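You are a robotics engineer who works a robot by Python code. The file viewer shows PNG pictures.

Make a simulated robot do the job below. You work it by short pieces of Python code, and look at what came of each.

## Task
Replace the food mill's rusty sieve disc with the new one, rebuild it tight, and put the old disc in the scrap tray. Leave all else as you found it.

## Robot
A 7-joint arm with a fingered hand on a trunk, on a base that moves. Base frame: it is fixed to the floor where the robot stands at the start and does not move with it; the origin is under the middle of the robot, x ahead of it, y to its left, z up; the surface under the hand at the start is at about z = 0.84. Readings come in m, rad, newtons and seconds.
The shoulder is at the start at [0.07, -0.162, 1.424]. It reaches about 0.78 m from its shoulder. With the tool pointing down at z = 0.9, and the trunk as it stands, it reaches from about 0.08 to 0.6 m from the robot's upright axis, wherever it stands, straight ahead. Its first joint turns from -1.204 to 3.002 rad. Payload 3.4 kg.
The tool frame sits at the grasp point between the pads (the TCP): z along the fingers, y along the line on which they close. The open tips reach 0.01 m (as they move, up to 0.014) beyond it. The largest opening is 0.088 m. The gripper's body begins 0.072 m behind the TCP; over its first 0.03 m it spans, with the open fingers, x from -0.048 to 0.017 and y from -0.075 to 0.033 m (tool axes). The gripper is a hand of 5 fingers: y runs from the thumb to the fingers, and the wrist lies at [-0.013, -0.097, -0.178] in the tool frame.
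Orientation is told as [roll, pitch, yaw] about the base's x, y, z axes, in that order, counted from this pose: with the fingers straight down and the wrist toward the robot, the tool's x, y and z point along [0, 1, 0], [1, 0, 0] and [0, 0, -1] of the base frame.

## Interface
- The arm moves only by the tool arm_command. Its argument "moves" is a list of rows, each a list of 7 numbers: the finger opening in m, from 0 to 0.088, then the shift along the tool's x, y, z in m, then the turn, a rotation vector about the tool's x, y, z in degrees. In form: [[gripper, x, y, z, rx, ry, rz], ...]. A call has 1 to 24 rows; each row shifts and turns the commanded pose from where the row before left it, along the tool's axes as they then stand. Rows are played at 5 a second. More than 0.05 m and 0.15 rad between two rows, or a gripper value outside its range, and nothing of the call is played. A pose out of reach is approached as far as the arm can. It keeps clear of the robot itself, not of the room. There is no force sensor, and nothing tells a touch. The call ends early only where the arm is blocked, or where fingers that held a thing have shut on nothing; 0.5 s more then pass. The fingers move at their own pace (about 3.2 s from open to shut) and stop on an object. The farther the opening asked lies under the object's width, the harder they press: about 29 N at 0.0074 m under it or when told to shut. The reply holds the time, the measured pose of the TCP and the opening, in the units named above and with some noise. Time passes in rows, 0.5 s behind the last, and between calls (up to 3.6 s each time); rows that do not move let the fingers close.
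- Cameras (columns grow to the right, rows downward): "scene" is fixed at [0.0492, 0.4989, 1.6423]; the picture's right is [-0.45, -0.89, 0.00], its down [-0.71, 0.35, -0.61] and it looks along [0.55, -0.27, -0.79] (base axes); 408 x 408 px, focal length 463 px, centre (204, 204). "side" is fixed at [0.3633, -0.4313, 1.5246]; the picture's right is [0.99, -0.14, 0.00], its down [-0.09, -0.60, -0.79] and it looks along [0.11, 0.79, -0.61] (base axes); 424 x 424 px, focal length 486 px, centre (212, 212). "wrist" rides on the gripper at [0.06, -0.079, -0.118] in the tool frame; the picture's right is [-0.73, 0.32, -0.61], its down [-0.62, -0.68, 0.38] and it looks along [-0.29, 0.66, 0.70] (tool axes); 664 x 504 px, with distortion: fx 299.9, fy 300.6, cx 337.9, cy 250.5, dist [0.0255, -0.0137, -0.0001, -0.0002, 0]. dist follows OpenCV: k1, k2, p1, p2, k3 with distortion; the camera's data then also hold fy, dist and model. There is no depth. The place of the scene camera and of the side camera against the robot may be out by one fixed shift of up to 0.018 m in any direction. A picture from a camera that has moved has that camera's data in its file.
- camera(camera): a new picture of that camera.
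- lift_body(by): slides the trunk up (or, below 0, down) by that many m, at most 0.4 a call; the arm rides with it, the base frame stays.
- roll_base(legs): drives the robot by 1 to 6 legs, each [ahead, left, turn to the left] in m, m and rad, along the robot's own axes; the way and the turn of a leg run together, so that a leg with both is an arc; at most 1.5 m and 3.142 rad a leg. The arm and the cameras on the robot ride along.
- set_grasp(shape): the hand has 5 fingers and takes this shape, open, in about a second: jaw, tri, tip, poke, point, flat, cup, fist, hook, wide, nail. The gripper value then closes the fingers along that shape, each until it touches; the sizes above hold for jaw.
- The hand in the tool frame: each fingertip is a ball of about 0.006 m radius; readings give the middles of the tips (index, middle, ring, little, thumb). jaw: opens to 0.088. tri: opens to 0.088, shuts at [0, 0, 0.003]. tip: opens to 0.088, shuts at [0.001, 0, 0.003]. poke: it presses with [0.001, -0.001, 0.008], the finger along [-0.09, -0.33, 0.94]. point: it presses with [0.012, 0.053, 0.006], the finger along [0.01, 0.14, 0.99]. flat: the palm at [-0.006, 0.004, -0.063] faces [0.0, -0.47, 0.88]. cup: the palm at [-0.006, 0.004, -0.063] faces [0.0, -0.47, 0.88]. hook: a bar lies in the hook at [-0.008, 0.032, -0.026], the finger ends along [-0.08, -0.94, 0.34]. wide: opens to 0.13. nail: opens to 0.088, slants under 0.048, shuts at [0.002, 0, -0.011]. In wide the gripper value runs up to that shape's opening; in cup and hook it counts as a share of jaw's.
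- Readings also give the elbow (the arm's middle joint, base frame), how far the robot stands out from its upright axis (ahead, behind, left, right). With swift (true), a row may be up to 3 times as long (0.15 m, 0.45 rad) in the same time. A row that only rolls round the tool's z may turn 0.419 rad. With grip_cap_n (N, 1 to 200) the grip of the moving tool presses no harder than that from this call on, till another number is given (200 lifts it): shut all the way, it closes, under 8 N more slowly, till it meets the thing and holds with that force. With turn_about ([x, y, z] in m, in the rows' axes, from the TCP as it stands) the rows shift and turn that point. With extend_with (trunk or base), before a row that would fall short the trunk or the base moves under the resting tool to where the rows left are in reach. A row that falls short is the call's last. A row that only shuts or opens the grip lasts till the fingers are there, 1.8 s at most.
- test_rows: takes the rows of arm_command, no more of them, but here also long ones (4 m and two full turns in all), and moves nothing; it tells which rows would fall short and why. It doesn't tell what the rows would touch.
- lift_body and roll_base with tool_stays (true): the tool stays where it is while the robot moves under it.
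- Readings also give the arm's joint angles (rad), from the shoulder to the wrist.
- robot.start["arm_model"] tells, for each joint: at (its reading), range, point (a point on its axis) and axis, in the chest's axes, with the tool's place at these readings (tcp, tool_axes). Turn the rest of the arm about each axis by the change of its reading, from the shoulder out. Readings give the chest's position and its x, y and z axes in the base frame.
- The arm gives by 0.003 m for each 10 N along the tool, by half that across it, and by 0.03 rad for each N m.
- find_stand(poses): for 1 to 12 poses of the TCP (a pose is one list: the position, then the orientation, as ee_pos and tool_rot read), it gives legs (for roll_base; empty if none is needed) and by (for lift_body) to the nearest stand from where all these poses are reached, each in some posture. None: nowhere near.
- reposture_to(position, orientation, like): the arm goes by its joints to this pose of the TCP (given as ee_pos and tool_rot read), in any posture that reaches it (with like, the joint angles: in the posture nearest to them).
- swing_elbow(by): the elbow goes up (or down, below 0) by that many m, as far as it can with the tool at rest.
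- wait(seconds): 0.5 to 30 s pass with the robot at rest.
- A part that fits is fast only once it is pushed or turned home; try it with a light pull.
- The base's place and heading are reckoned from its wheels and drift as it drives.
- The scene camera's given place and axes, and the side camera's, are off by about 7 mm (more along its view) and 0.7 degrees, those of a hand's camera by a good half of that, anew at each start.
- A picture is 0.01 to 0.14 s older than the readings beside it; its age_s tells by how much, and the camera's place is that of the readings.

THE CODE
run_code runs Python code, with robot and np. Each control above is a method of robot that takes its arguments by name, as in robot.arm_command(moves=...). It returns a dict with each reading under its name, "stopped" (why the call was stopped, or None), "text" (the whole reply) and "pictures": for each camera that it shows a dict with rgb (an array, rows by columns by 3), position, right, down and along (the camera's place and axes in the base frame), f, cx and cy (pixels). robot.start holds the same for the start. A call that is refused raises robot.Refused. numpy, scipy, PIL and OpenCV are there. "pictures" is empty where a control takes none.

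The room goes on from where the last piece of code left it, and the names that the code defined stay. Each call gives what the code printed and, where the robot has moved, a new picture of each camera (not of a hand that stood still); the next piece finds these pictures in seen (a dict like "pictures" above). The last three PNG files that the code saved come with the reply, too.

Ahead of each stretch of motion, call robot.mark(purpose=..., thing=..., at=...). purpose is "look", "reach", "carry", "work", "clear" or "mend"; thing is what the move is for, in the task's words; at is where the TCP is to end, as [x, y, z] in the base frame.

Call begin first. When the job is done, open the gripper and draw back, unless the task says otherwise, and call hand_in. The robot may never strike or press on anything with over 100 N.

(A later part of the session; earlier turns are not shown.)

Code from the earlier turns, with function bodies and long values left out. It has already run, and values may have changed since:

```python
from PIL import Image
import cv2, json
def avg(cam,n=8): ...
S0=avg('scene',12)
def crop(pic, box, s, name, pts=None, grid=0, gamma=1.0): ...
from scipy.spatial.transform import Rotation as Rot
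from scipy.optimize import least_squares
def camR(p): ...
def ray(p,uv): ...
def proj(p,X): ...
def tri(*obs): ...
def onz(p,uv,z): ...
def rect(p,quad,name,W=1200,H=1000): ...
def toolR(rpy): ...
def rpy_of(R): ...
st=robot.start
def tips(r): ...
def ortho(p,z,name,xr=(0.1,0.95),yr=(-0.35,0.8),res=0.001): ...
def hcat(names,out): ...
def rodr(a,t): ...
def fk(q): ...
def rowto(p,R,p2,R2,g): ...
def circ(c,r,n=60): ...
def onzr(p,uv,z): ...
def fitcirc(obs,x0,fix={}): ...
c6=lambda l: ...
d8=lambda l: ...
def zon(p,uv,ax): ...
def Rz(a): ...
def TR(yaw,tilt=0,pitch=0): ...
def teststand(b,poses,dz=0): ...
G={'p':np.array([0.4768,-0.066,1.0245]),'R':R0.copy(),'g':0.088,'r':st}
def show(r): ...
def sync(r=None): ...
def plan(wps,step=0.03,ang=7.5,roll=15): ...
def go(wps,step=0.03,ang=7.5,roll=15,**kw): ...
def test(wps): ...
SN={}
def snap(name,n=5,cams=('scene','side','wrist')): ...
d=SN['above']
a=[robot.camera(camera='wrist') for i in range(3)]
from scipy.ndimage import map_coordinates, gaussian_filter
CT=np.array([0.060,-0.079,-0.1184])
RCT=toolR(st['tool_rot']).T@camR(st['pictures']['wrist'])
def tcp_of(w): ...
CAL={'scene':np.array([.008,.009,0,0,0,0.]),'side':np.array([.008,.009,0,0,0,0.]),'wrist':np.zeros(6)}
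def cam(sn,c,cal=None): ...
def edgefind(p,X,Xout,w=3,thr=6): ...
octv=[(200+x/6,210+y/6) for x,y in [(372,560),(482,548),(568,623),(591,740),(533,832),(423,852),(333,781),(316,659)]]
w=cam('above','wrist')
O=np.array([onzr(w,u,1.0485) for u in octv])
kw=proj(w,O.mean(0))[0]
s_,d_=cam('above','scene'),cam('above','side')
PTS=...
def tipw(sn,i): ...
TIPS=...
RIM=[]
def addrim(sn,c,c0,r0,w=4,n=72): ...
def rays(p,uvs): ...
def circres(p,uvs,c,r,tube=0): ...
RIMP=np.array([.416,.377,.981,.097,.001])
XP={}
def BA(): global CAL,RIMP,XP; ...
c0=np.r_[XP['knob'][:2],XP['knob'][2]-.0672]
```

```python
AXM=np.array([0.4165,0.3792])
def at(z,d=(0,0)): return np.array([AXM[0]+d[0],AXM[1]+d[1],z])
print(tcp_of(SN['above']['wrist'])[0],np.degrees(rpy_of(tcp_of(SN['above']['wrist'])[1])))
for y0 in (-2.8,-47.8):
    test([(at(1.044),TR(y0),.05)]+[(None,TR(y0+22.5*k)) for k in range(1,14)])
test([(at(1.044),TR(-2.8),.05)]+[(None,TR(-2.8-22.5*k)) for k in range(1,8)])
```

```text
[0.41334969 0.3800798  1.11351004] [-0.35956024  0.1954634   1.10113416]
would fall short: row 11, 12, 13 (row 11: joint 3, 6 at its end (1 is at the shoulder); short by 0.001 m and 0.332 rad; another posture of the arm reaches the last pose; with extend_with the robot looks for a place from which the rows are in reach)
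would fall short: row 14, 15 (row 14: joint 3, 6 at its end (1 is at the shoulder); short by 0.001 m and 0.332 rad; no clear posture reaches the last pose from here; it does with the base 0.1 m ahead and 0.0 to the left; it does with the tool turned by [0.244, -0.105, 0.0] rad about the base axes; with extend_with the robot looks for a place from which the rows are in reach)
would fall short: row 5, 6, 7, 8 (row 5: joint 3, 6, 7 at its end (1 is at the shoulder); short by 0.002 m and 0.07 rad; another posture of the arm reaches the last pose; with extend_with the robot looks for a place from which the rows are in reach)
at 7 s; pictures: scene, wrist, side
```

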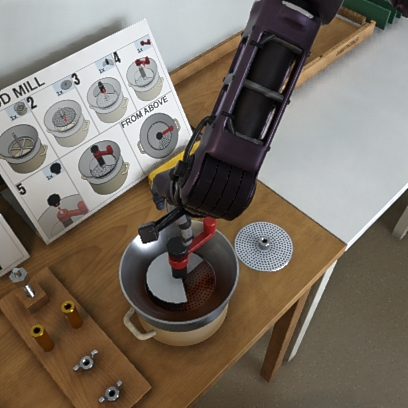

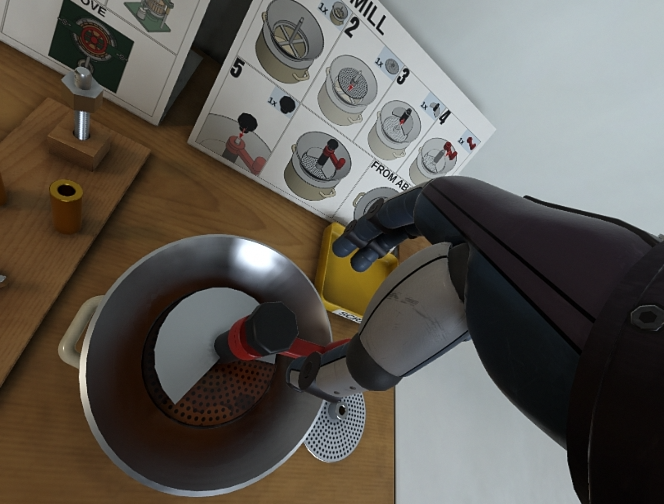

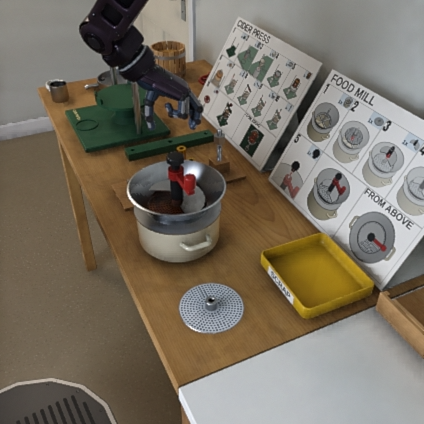

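```python
G['R']=TR(1.1);G['p']=np.array([0.4139,0.3801,1.115])
def state(name,n=5):
    d=snap(name,n); t,R=tcp_of(d['wrist']); print(name,'settled',t.round(4),np.degrees(rpy_of(R)).round(2),'err',((t-G['p'])*1000).round(1),'tips',G['r']['fingertips']); return d
robot.mark(purpose='reach',thing="food mill's knob",at=at(1.044).tolist())
r=go([(at(1.07),TR(-47.8),.05),(at(1.0445),None,None,.013)]);print(r['text'])
d=state('k0')
w=cam('k0','wrist')
crop(w,(250,230,420,400),6,'a.png',pts=proj(w,np.vstack([circ(at(1.0458),.0172,16),[tipw('k0',i) for i in (0,1,4)]])),grid=10,gamma=.55)
w=cam('k0','side')
crop(w,(140,125,215,200),12,'b.png',pts=proj(w,[tipw('k0',i) for i in (0,1,4)]),grid=10,gamma=.55)
```

```text
t 9.3 pos [0.4185, 0.3783, 1.0443] rpy [ -0.2  -0.1 -47.8] w 0.0489 err mm [ 2.  -0.9 -0.2] deg [-0.2  0.1  0. ] stop None
time: 9.3
ee_pos: [0.4185, 0.3783, 1.0443]
tool_rot: [-0.004, -0.002, -0.834]
width: 0.0489
shape: tri
fingertips: [[0.0076, 0.0305, 0.0022], [-0.0068, 0.0313, 0.0027], [-0.0204, -0.0057, -0.0477], [-0.0303, -0.0073, -0.0522], [0.0, -0.0311, 0.0014]]
joint angles: [1.585, -0.024, -2.372, 1.504, 1.419, -1.388, 2.857]
elbow: [0.3741, 0.256, 1.4094]
joints allow a turn about the tool's z of: [0.698, -4.189]
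trunk travel left (down, up): [-0.911, 0.029]
robot x, y, heading: [-0.0241, 0.2243, 0.416]
stands out: [0.512, 0.261, 0.261, 0.261]
chest position: [-0.0224, 0.2275, 1.4235]
chest axes: [[0.9141, 0.4056, -0.0012], [-0.4056, 0.9141, 0.0007], [0.0013, -0.0001, 1.0]]
k0 settled [0.4182 0.377  1.0449] [-2.800e-01 -3.000e-02 -4.786e+01] err [ 1.7 -2.2  0.4] tips [[0.0076, 0.0305, 0.0022], [-0.0068, 0.0313, 0.0027], [-0.0204, -0.0057, -0.0477], [-0.0303, -0.0073, -0.0522], [0.0, -0.0311, 0.0014]]
at 9 s; pictures: scene, wrist, side, a.png, b.png
```

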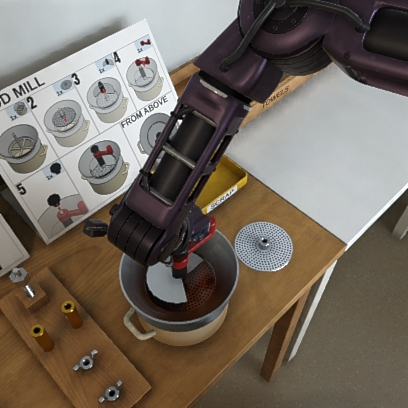

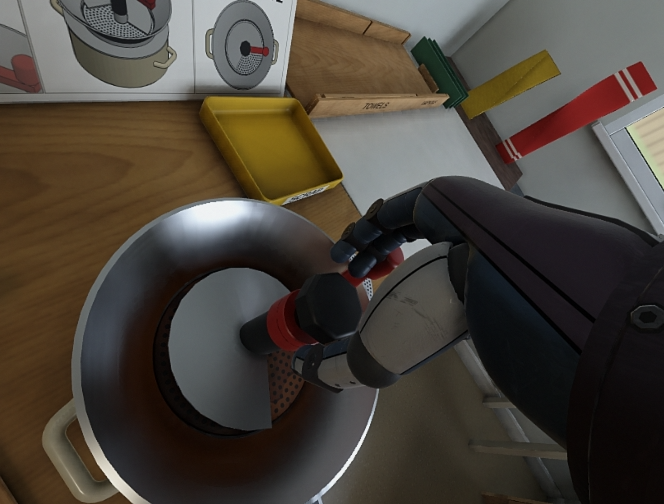

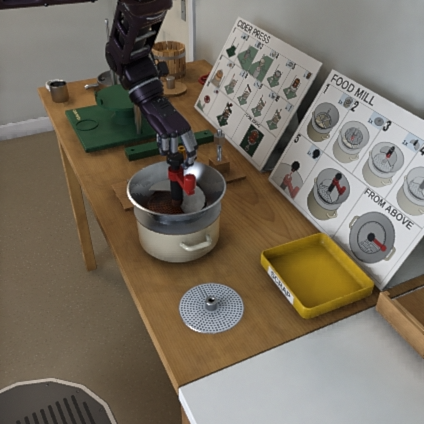

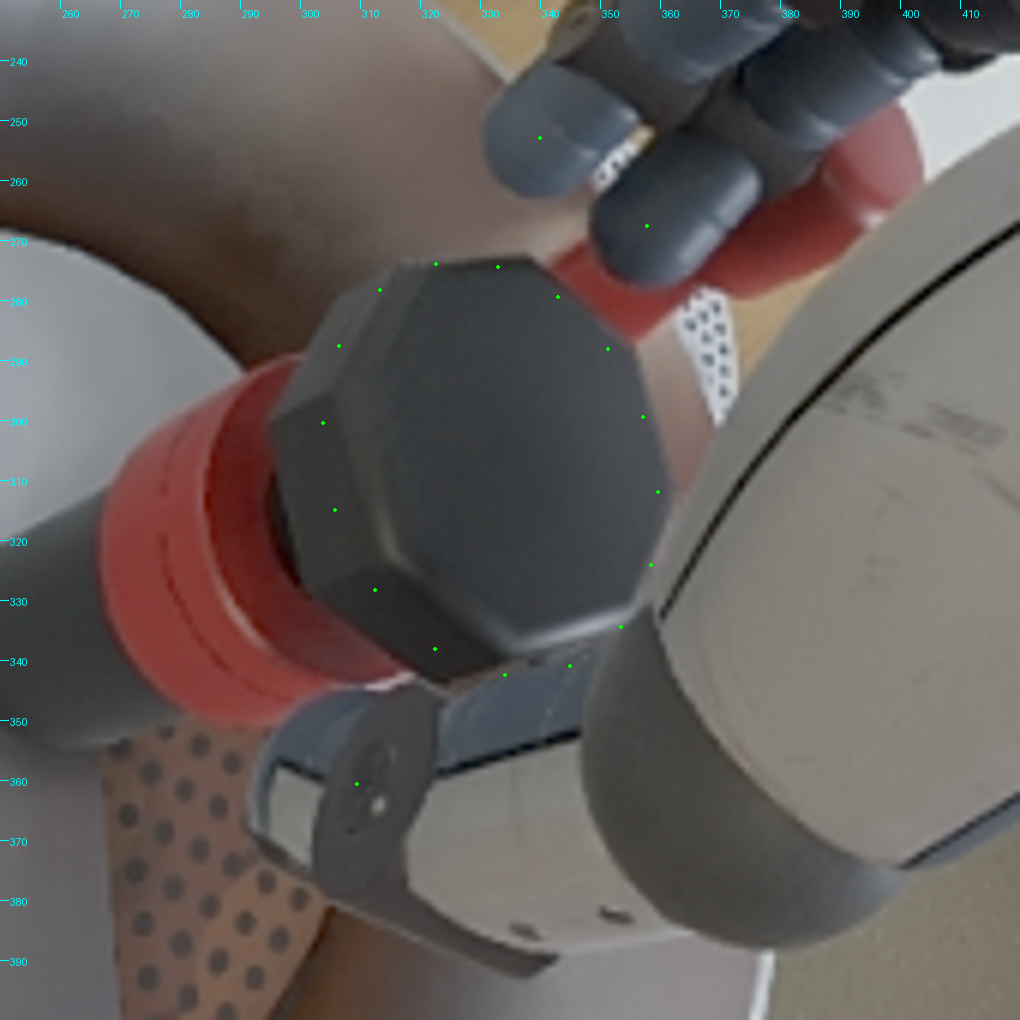

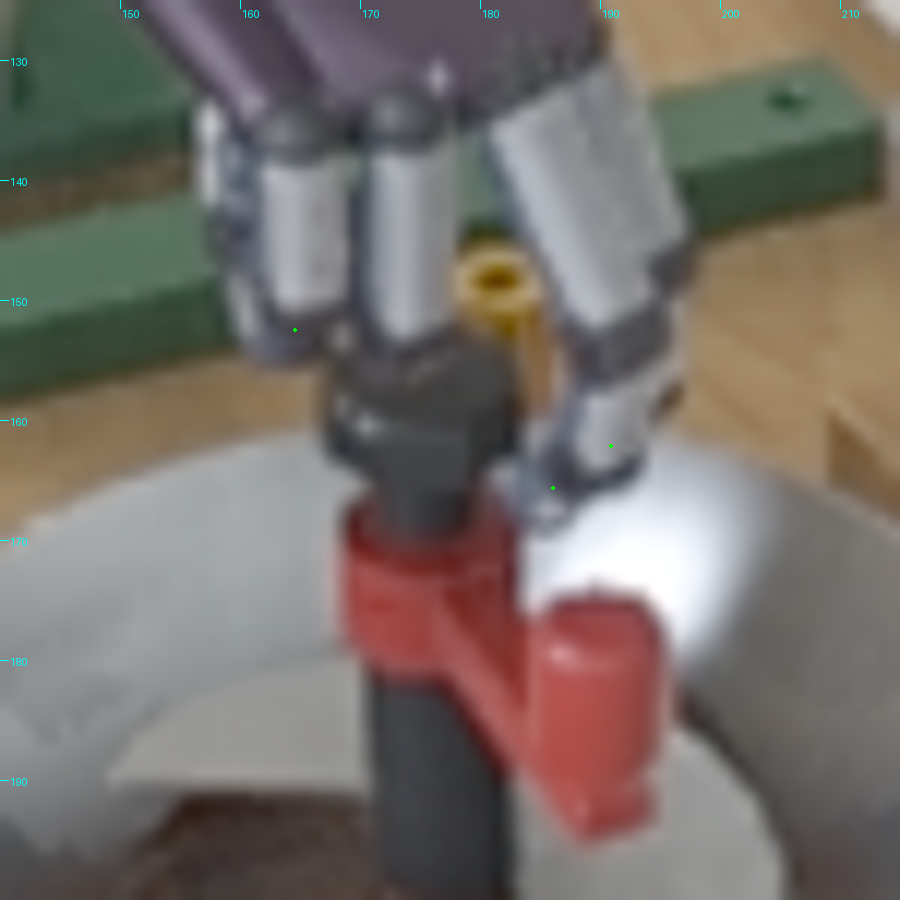

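```python
w=cam('k0','wrist')
octv=[(250+x/6,230+y/6) for x,y in [(408,264),(527,254),(632,345),(675,487),(642,612),(512,645),(390,550),(335,398)]]
O=np.array([onzr(w,u,1.0458) for u in octv]); print(O.mean(0),np.linalg.norm(O-O.mean(0),axis=1).round(4),np.degrees(np.arctan2(*(O-O.mean(0))[:,1::-1].T)).round(1))
PTS['knob'].append(('k0','wrist',tuple(proj(w,O.mean(0))[0])))
def rimfit(sn,c='wrist',wd=5):
    p=cam(sn,c); e=edgefind(p,circ(RIMP[:3],RIMP[3]+RIMP[4],120),circ(RIMP[:3],.11,120),wd)
    s=least_squares(lambda x:circres(p,e,x,RIMP[3],RIMP[4]),RIMP[:3],loss='cauchy',f_scale=1,x_scale=.001)
    s=least_squares(lambda x:circres(p,e,x,RIMP[3],RIMP[4]),s.x,loss='cauchy',f_scale=.3,x_scale=.001)
    print('rim in',sn,c,s.x.round(4),'inl',(np.abs(s.fun)<.5).sum(),len(e)); return s.x
rimfit('above');rimfit('k0')
addrim('k0','wrist',RIMP[:3],.098);BA()
print(tcp_of(robot.camera(camera='wrist')['pictures']['wrist'])[0])
```

```text
[0.41756509 0.3765242  1.0458    ] [0.0174 0.0172 0.0171 0.0172 0.0178 0.0169 0.0169 0.0182] [  18.5  -26.5  -71.8 -116.7 -157.9  153.1  107.8   66.9]
rim in above wrist [0.4165 0.3792 0.9781] inl 90 114
rim in k0 wrist [0.4177 0.3775 0.9786] inl 64 86
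knob [0.4167 0.3779 1.0469] [[-0.1, -0.2], [-0.0, 0.2], [1.5, -0.1], [-0.4, 1.1]]
hole [0.4595 0.1769 0.8638] [[-0.0, -0.1], [0.1, -0.0], [-0.2, 0.4]]
sl1 [0.4618 0.5639 0.9226] [[0.2, 0.1], [-0.1, 0.1], [0.1, -0.4]]
sl2 [0.4433 0.6203 0.9231] [[0.0, 0.0], [0.0, -0.0]]
card1 [0.6414 0.6063 0.8489] [[-0.1, -0.2], [-0.2, 0.2], [-0.1, 0.1]]
card2 [0.6529 0.5684 0.8492] [[0.1, 0.1], [0.1, -0.1], [-0.1, -0.1]]
board [0.5989 0.5822 0.8547] [[-0.1, 0.0], [0.0, -0.1], [0.1, 0.3]]
green [0.6284 0.6576 0.8608] [[-0.1, 0.1], [0.1, -0.2]]
tip above side 4 [0.4 0.5]
tip above side 1 [-0.4 -0. ]
tip above side 3 [ 0.2 -1.1]
tip above wrist 0 [ 0.3 -0.5]
tip above wrist 1 [-1.1 -0.1]
tip start wrist 0 [ 0.2 -0.2]
tip start wrist 1 [ 0.3 -0.8]
tip start wrist 2 [-1.  -0.2]
rim start scene 72 0.14
rim above side 70 0.16
rim above wrist 68 0.26
rim k0 wrist 47 0.36
{'scene': array([ 0.0109,  0.0111, -0.0035, -0.0013, -0.    ,  0.0053]), 'side': array([ 0.0184,  0.0174, -0.0026, -0.0019, -0.0018,  0.0113]), 'wrist': array([-0.0007, -0.0018,  0.0032, -0.001 , -0.0052,  0.0037])} rim [0.4166 0.3778 0.9799 0.0963 0.001 ] sd [0.0003 0.0004 0.0008 0.0008 0.0006 0.0003 0.0004 0.0006]
[0.41822912 0.37702006 1.04494505]
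at 9 s; pictures: none, as the robot has not moved
```

```python
robot.mark(purpose='work',thing="food mill's knob (unscrew)",at=at(1.043).tolist())
r=go([(at(1.043),None,.045),(None,None,0.02),(None,None,0.02)]); d=state('k1')
r=go([(None,TR(-2.8))],roll=9); d=state('k2')
crop(SN['k1']['wrist'],(250,230,420,400),5,'t1.png',grid=10,gamma=.55);crop(SN['k2']['wrist'],(250,230,420,400),5,'t2.png',grid=10,gamma=.55);hcat(['t1.png','t2.png'],'a.png')
rimfit('k1');rimfit('k2');rimfit('k2','side',2.5)
```

```text
t 10.8 pos [0.4173, 0.3784, 1.0426] rpy [ -0.1   0.1 -47.6] w 0.0252 err mm [ 0.8 -0.8 -0.4] deg [0.  0.2 0.2] stop None
k1 settled [0.4164 0.38   1.0428] [ -0.14   0.2  -47.7 ] err [-0.1  0.8 -0.2] tips [[0.0072, 0.02, 0.0029], [-0.0071, 0.0194, 0.0018], [-0.0209, -0.0056, -0.0509], [-0.0297, -0.0072, -0.056], [-0.0003, -0.021, 0.0021]]
t 12.4 pos [0.4173, 0.3789, 1.0428] rpy [-0.1  0.3 -2.8] w 0.0249 err mm [ 0.8 -0.3 -0.2] deg [-0.1  0.3  0.1] stop None
k2 settled [0.4169 0.3795 1.0442] [-0.26  0.38 -2.74] err [0.4 0.3 1.2] tips [[0.0084, 0.0195, 0.0035], [-0.0068, 0.0194, 0.0032], [-0.0216, -0.0044, -0.0549], [-0.0306, -0.0045, -0.0591], [-0.0027, -0.0201, 0.0021]]
rim in k1 wrist [0.4167 0.3791 0.9788] inl 67 89
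rim in k2 wrist [0.4176 0.3782 0.98  ] inl 58 91
rim in k2 side [0.4165 0.3764 0.9809] inl 95 118
at 12 s; pictures: scene, wrist, side, a.png
```

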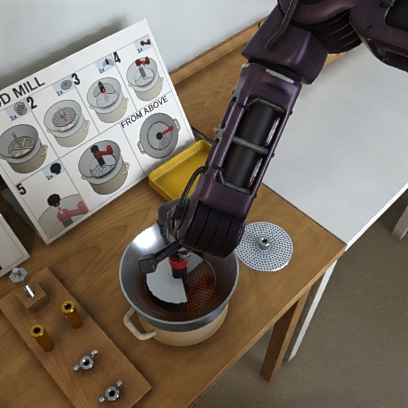

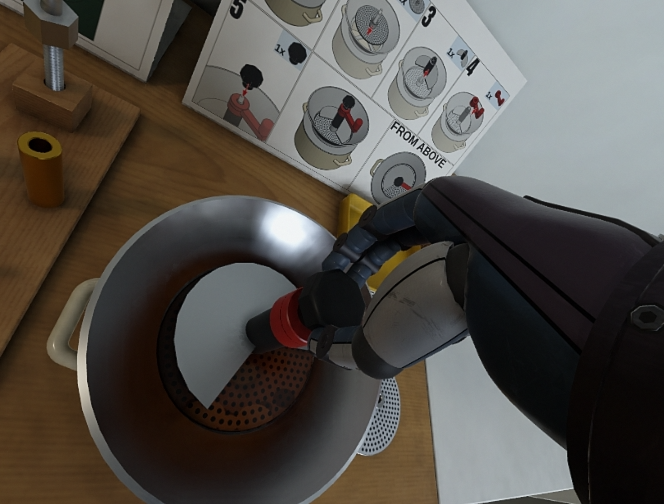

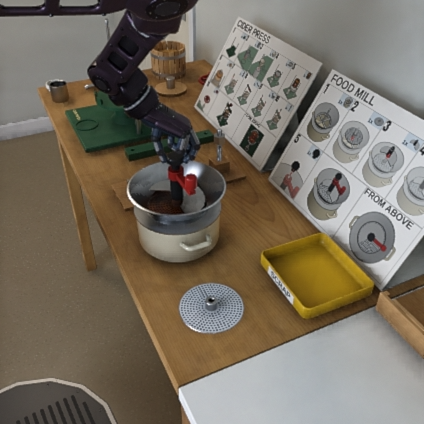

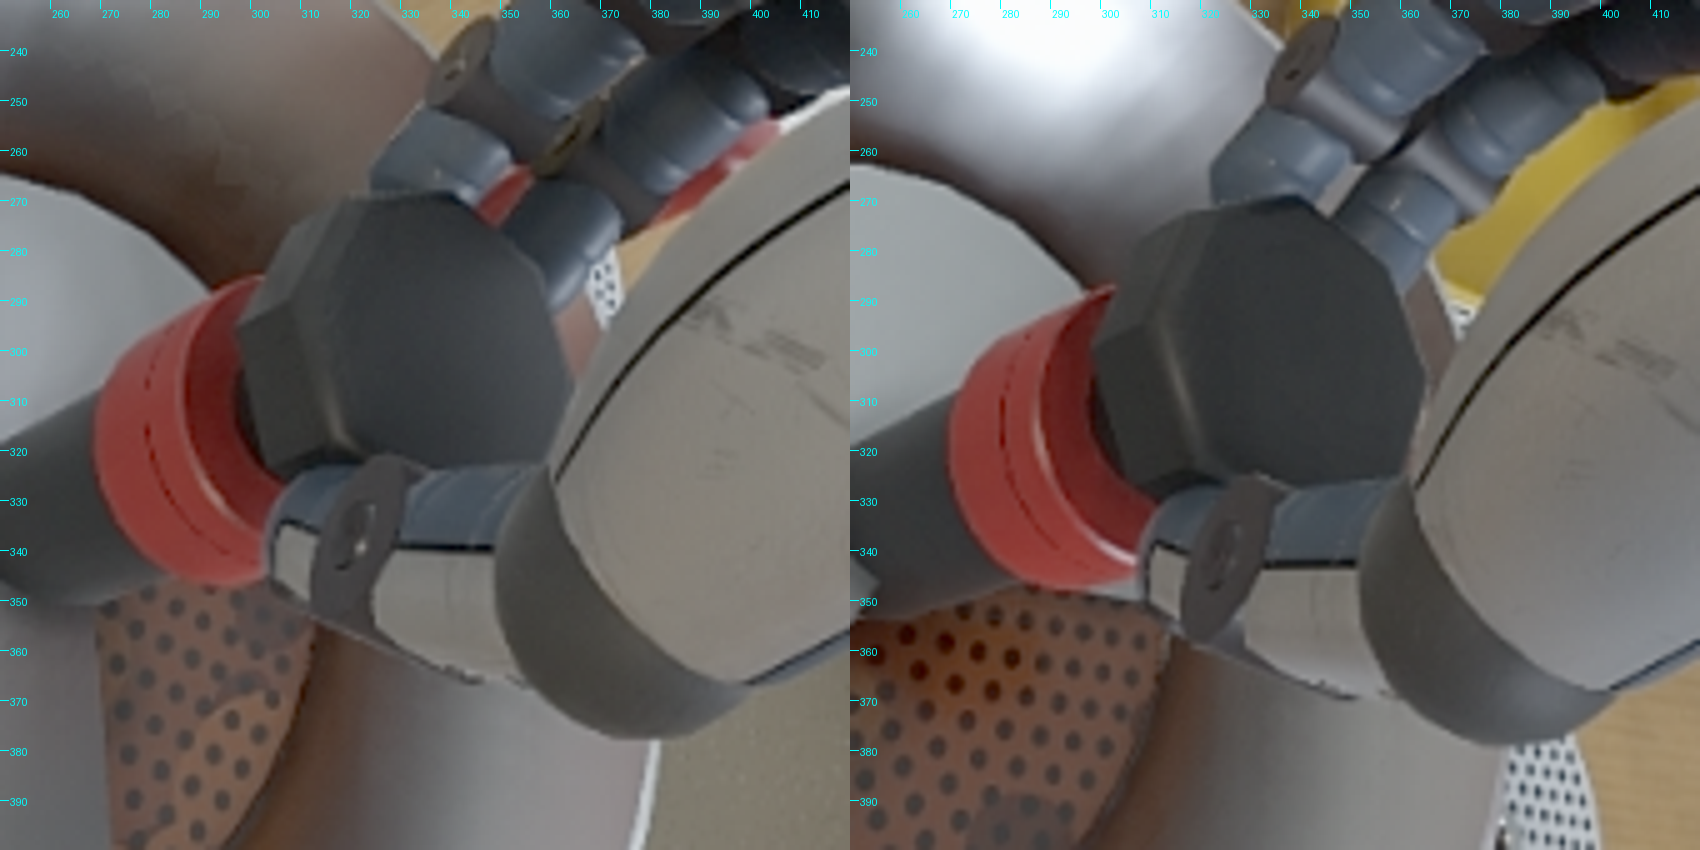

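```python
def cmp(names,c,box,s,out,gamma=.7,pts=None):
    for i,n in enumerate(names): crop(SN[n][c],box,s,'t%d.png'%i,grid=10,gamma=gamma,pts=None if pts is None else proj(cam(n,c),pts))
    hcat(['t%d.png'%i for i in range(len(names))],out)
cmp(['k0','k1','k2'],'side',(120,150,232,270),6,'a.png')
cmp(['above','k1','k2'],'scene',(115,250,245,355),5,'b.png')
for n in ('above','k0','k1','k2'): rimfit(n,'side',2.5)
```

```text
rim in above side [0.4165 0.3766 0.9808] inl 100 117
rim in k0 side [0.4165 0.3766 0.9807] inl 97 118
rim in k1 side [0.4165 0.3768 0.9806] inl 96 120
rim in k2 side [0.4165 0.3764 0.9809] inl 95 118
at 12 s; pictures: b.png
```

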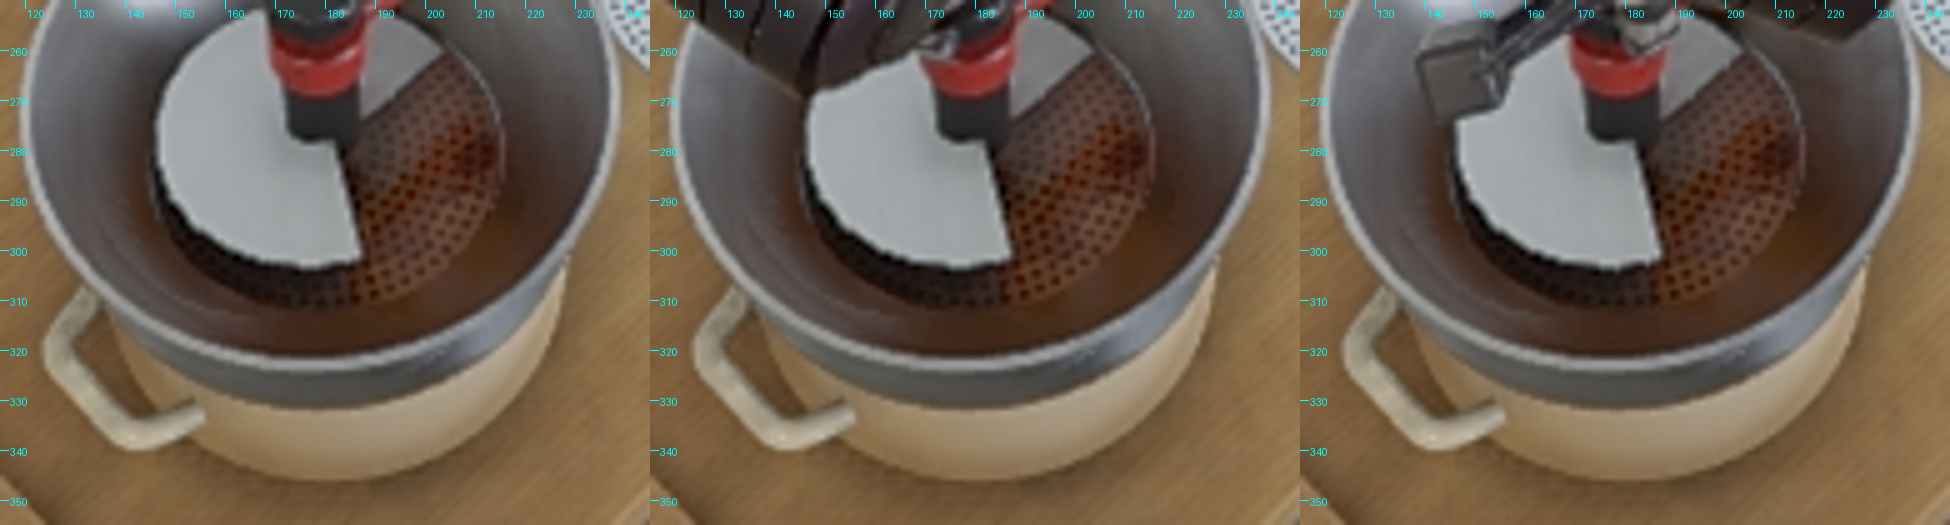

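```python
import io
def cropim(pic,box,s,**k):
    class B(io.BytesIO): name='x.png'
    b=B(); crop(pic,box,s,b,**k); b.seek(0); return Image.open(b).convert('RGB')
def hs(ims,out):
    o=Image.new('RGB',(sum(i.width for i in ims),max(i.height for i in ims)));x=0
    for i in ims:o.paste(i,(x,0));x+=i.width
    o.save(out)
def cmp(names,c,box,s,out,gamma=.6,pts=None):
    hs([cropim(SN[n][c],box,s,grid=10,gamma=gamma,pts=None if pts is None else proj(cam(n,c),pts)) for n in names],out)
def turn(y0,y1,z0,z1,g=None,per=15,d=(0,0)):
    n=int(np.ceil(abs(y1-y0)/per-1e-6)); p,R=G['p'],G['R']; g=G['g'] if g is None else g; rows=[]
    for i in range(1,n+1):
        p2=at(z0+(z1-z0)*i/n,d);R2=TR(y0+(y1-y0)*i/n); rows.append([float(round(v,7)) for v in rowto(p,R,p2,R2,g)]);p,R=p2,R2
    r=robot.arm_command(moves=rows);G['p'],G['R'],G['g']=p,R,g;show(r);return r
try:
    r=turn(-2.8,109.7,1.043,1.0436)
except robot.Refused as e:
    print(e); r=turn(-2.8,109.7,1.043,1.0436,per=8.1)
state('k3')
r=turn(109.7,177.2,1.0436,1.044,per=8.5);state('k4');print(r['text'])
cmp(['k2','k3','k4'],'wrist',(260,240,390,380),5,'a.png',.55)
for n in ('k3','k4'): rimfit(n);rimfit(n,'side',2.5)
```

```text
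t 14.9 pos [0.4155, 0.3775, 1.0438] rpy [  0.2   0.3 109.8] w 0.0254 err mm [-1.  -1.7  0.2] deg [-0.3  0.1  0.1] stop None
k3 settled [0.4181 0.3767 1.0441] [  0.17   0.31 109.64] err [ 1.6 -2.5  0.5] tips [[0.0087, 0.0198, 0.0029], [-0.0086, 0.0201, 0.0031], [-0.0216, -0.0044, -0.0549], [-0.0306, -0.0045, -0.0591], [-0.0002, -0.0195, 0.0025]]
t 17.0 pos [0.4167, 0.3783, 1.0436] rpy [  0.2  -0.3 177.3] w 0.0254 err mm [ 0.2 -0.9 -0.4] deg [-0.2  0.4  0.1] stop None
k4 settled [0.4178 0.3789 1.0444] [  0.32  -0.29 177.31] err [ 1.3 -0.3  0.4] tips [[0.0087, 0.0198, 0.0029], [-0.0086, 0.0201, 0.0031], [-0.0216, -0.0044, -0.0549], [-0.0306, -0.0045, -0.0591], [0.0009, -0.0193, 0.0021]]
time: 17.0
ee_pos: [0.4167, 0.3783, 1.0436]
tool_rot: [0.004, -0.006, 3.095]
width: 0.0254
shape: tri
fingertips: [[0.0087, 0.0198, 0.0029], [-0.0086, 0.0201, 0.0031], [-0.0216, -0.0044, -0.0549], [-0.0306, -0.0045, -0.0591], [0.0009, -0.0193, 0.0021]]
joint angles: [1.433, 0.166, -2.231, 0.922, -0.623, 1.309, 0.888]
elbow: [0.3932, 0.2022, 1.3664]
joints allow a turn about the tool's z of: [4.538, -0.349]
trunk travel left (down, up): [-0.911, 0.029]
robot x, y, heading: [-0.0241, 0.2243, 0.416]
stands out: [0.616, 0.261, 0.261, 0.269]
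chest position: [-0.0228, 0.227, 1.4238]
chest axes: [[0.9141, 0.4055, -0.0011], [-0.4055, 0.9141, 0.0011], [0.0014, -0.0006, 1.0]]
rim in k3 wrist [0.4187 0.3775 0.9794] inl 70 92
rim in k3 side [0.4165 0.3764 0.9809] inl 95 120
rim in k4 wrist [0.4166 0.3785 0.9774] inl 49 91
rim in k4 side [0.4164 0.3762 0.9811] inl 88 118
at 17 s; pictures: scene, wrist, side, a.png
```

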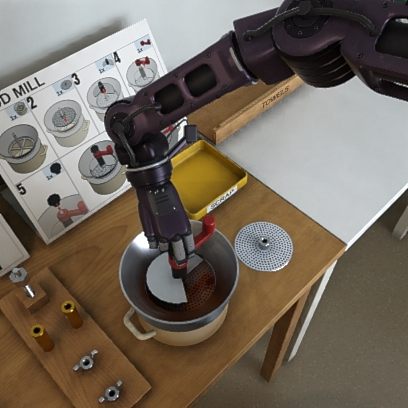

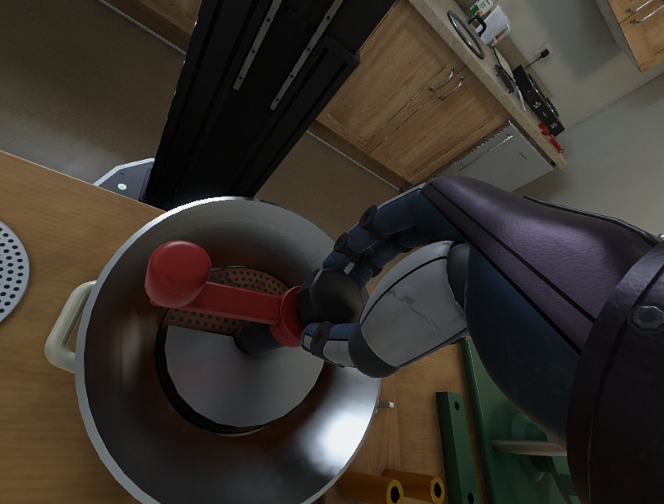

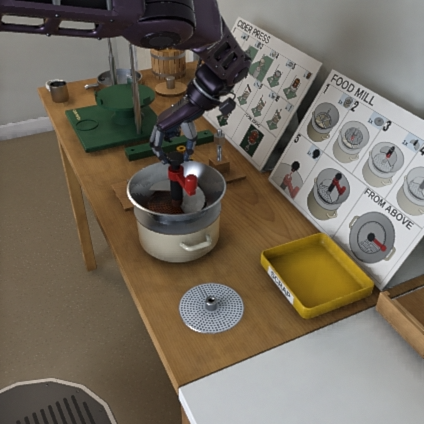

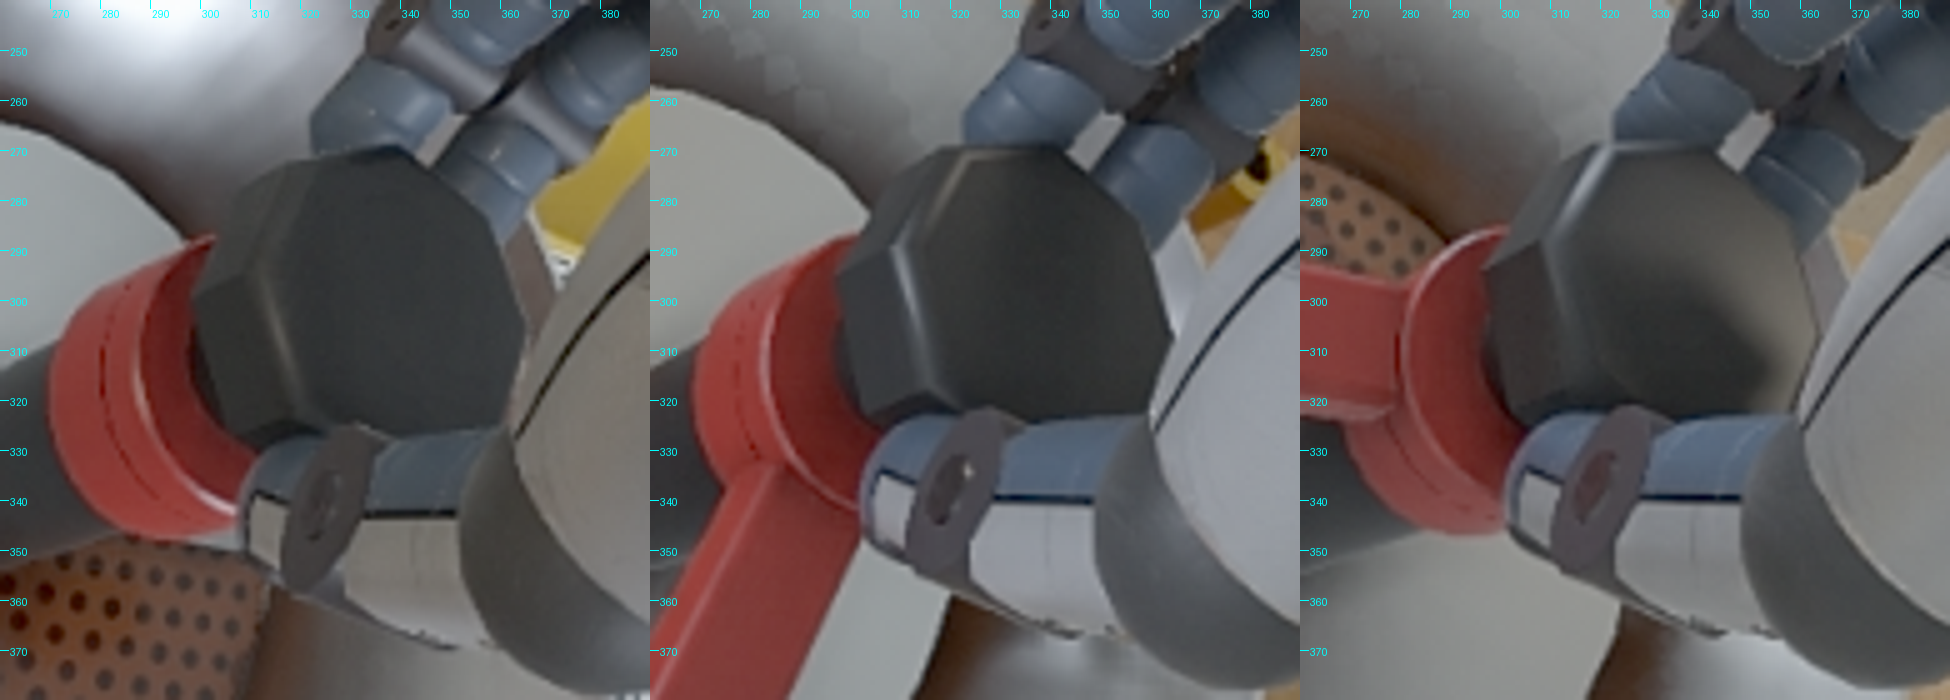

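```python
r=go([(None,None,.046)])
r=turn(177.2,-47.8,1.044,1.0438,per=22.5);state('k5')
r=go([(None,None,.02)]);state('k6')
cmp(['k1','k5','k6'],'wrist',(260,240,390,380),5,'a.png',.55)
cmp(['k0','k5'],'side',(160,145,200,190),16,'b.png',.55)
```

```text
t 18.4 pos [0.4167, 0.3785, 1.0423] rpy [  0.3  -0.4 177.2] w 0.0466 err mm [ 0.2 -0.7 -1.7] deg [-0.3  0.4 -0. ] stop None
t 22.5 pos [0.417, 0.377, 1.0427] rpy [ -0.2   0.1 -47.8] w 0.0465 err mm [ 0.5 -2.2 -1.1] deg [-0.1  0.2 -0. ] stop None
k5 settled [0.4173 0.3789 1.0442] [ -0.21   0.27 -47.79] err [ 0.8 -0.3  0.4] tips [[0.0072, 0.0286, 0.0035], [-0.007, 0.0297, 0.0026], [-0.0211, -0.0064, -0.0471], [-0.0307, -0.007, -0.0522], [0.0003, -0.0303, 0.0025]]
t 23.6 pos [0.4167, 0.3773, 1.0428] rpy [ -0.2   0.2 -47.8] w 0.0237 err mm [ 0.2 -1.9 -1. ] deg [0.  0.2 0. ] stop None
k6 settled [0.417  0.3792 1.0442] [ -0.22   0.31 -47.7 ] err [ 0.5 -0.   0.4] tips [[0.0079, 0.0195, 0.0037], [-0.0098, 0.0181, 0.003], [-0.0214, -0.0064, -0.0511], [-0.03, -0.0065, -0.0547], [-0.0007, -0.02, 0.0016]]
at 24 s; pictures: scene, wrist, side, a.png, b.png
```

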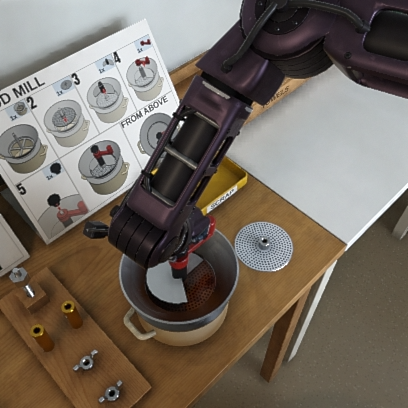

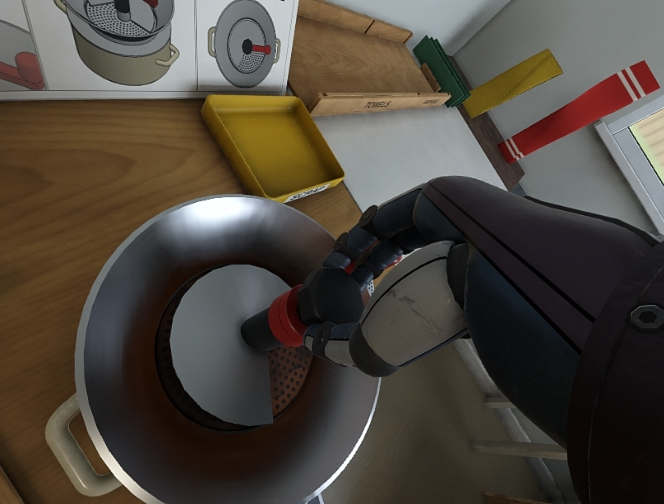

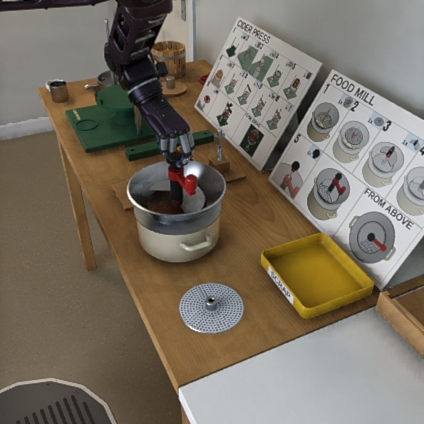

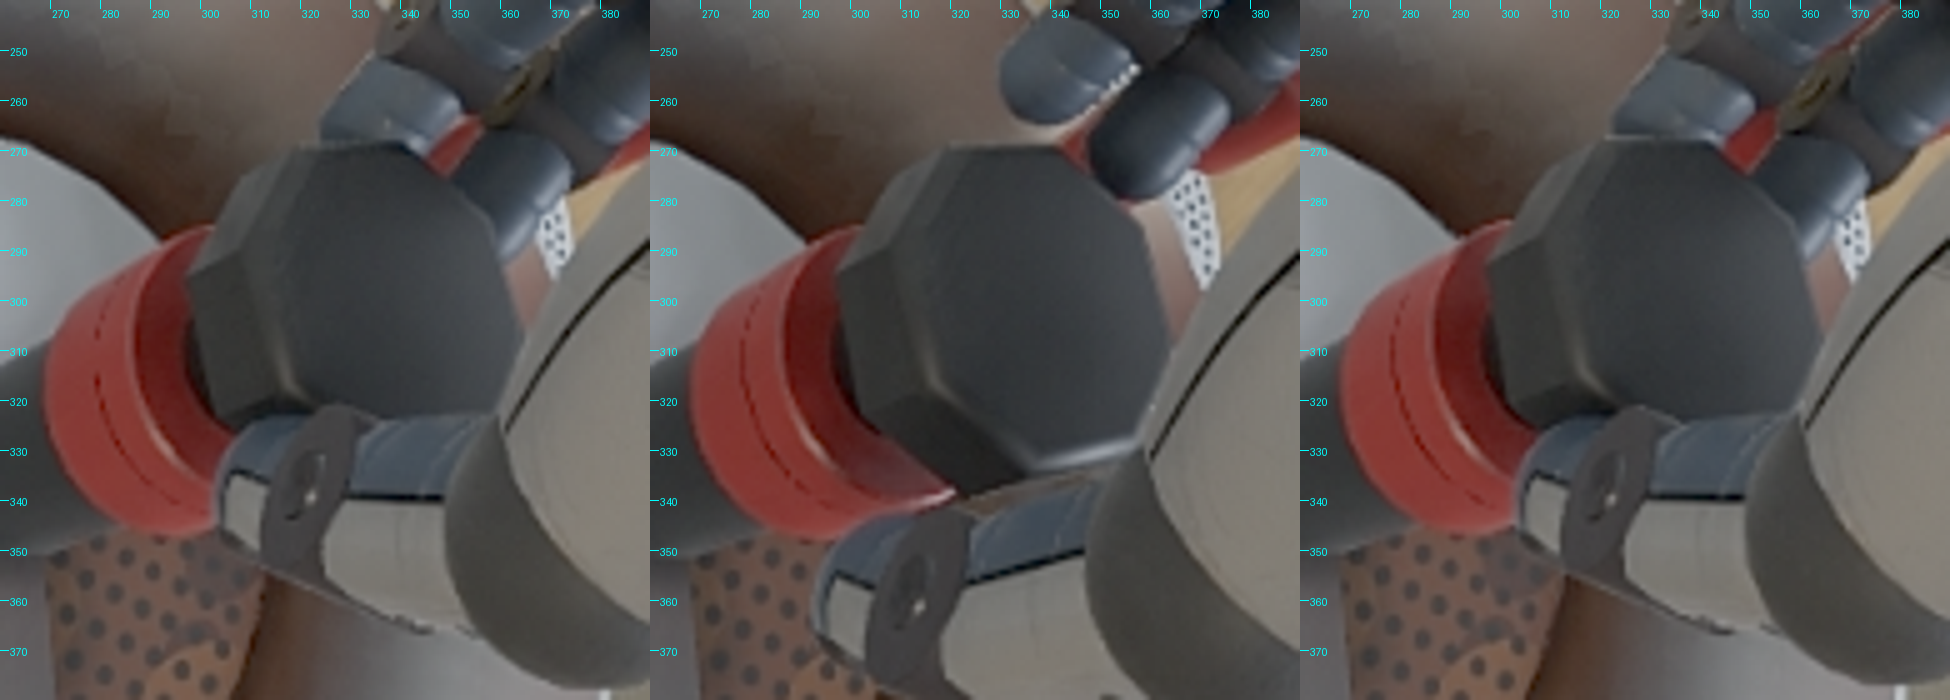

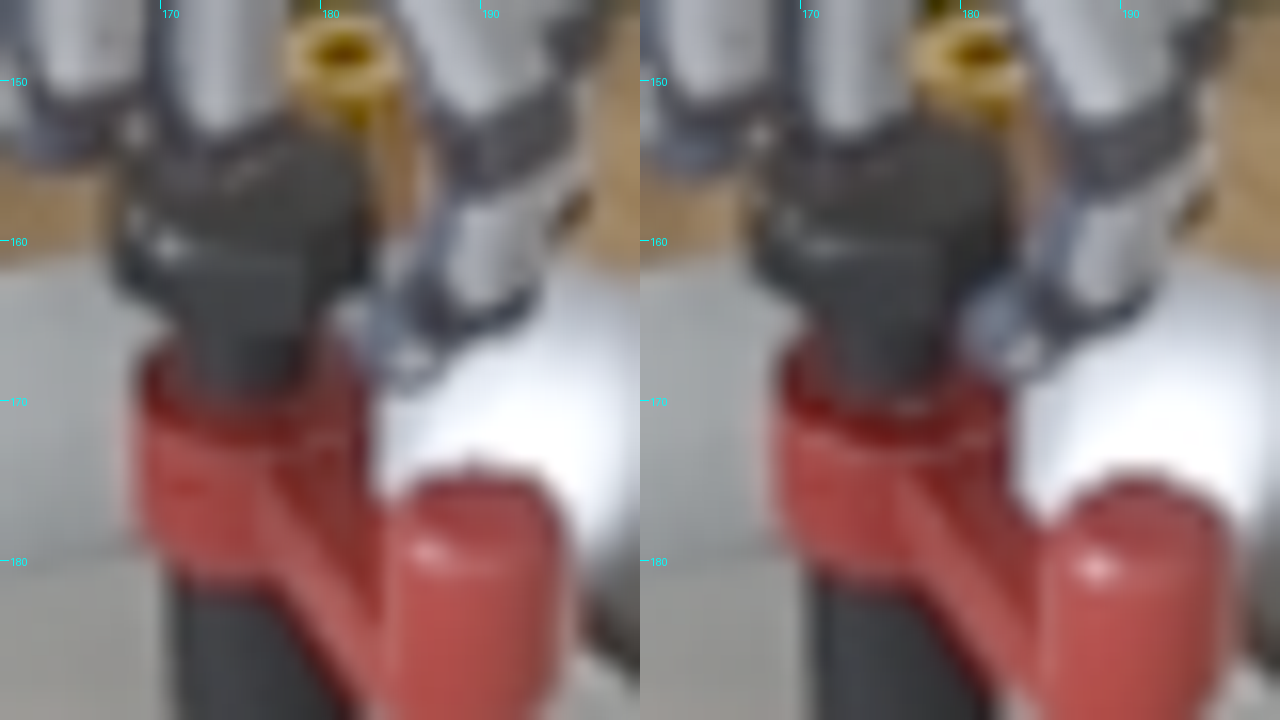

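```python
r=turn(-47.8,177.2,1.0438,1.0468,per=15);state('k7')
cmp(['k4','k7'],'wrist',(260,240,390,380),6,'a.png',.55)
cmp(['k4','k7'],'side',(160,145,200,190),16,'b.png',.55)
rimfit('k7','side',2.5)
```

```text
t 27.3 pos [0.4179, 0.378, 1.0461] rpy [  0.   -0.2 177.4] w 0.0247 err mm [ 1.4 -1.2 -0.7] deg [0.  0.2 0.2] stop None
k7 settled [0.418  0.3783 1.0461] [-8.0000e-02 -1.0000e-02  1.7745e+02] err [ 1.5 -0.9 -0.7] tips [[0.0081, 0.0193, 0.0025], [-0.0079, 0.0193, 0.0029], [-0.0211, -0.0031, -0.0543], [-0.0316, -0.0041, -0.0584], [-0.0006, -0.0207, 0.0011]]
rim in k7 side [0.4165 0.3763 0.981 ] inl 85 118
at 27 s; pictures: scene, wrist, side, a.png, b.png
```

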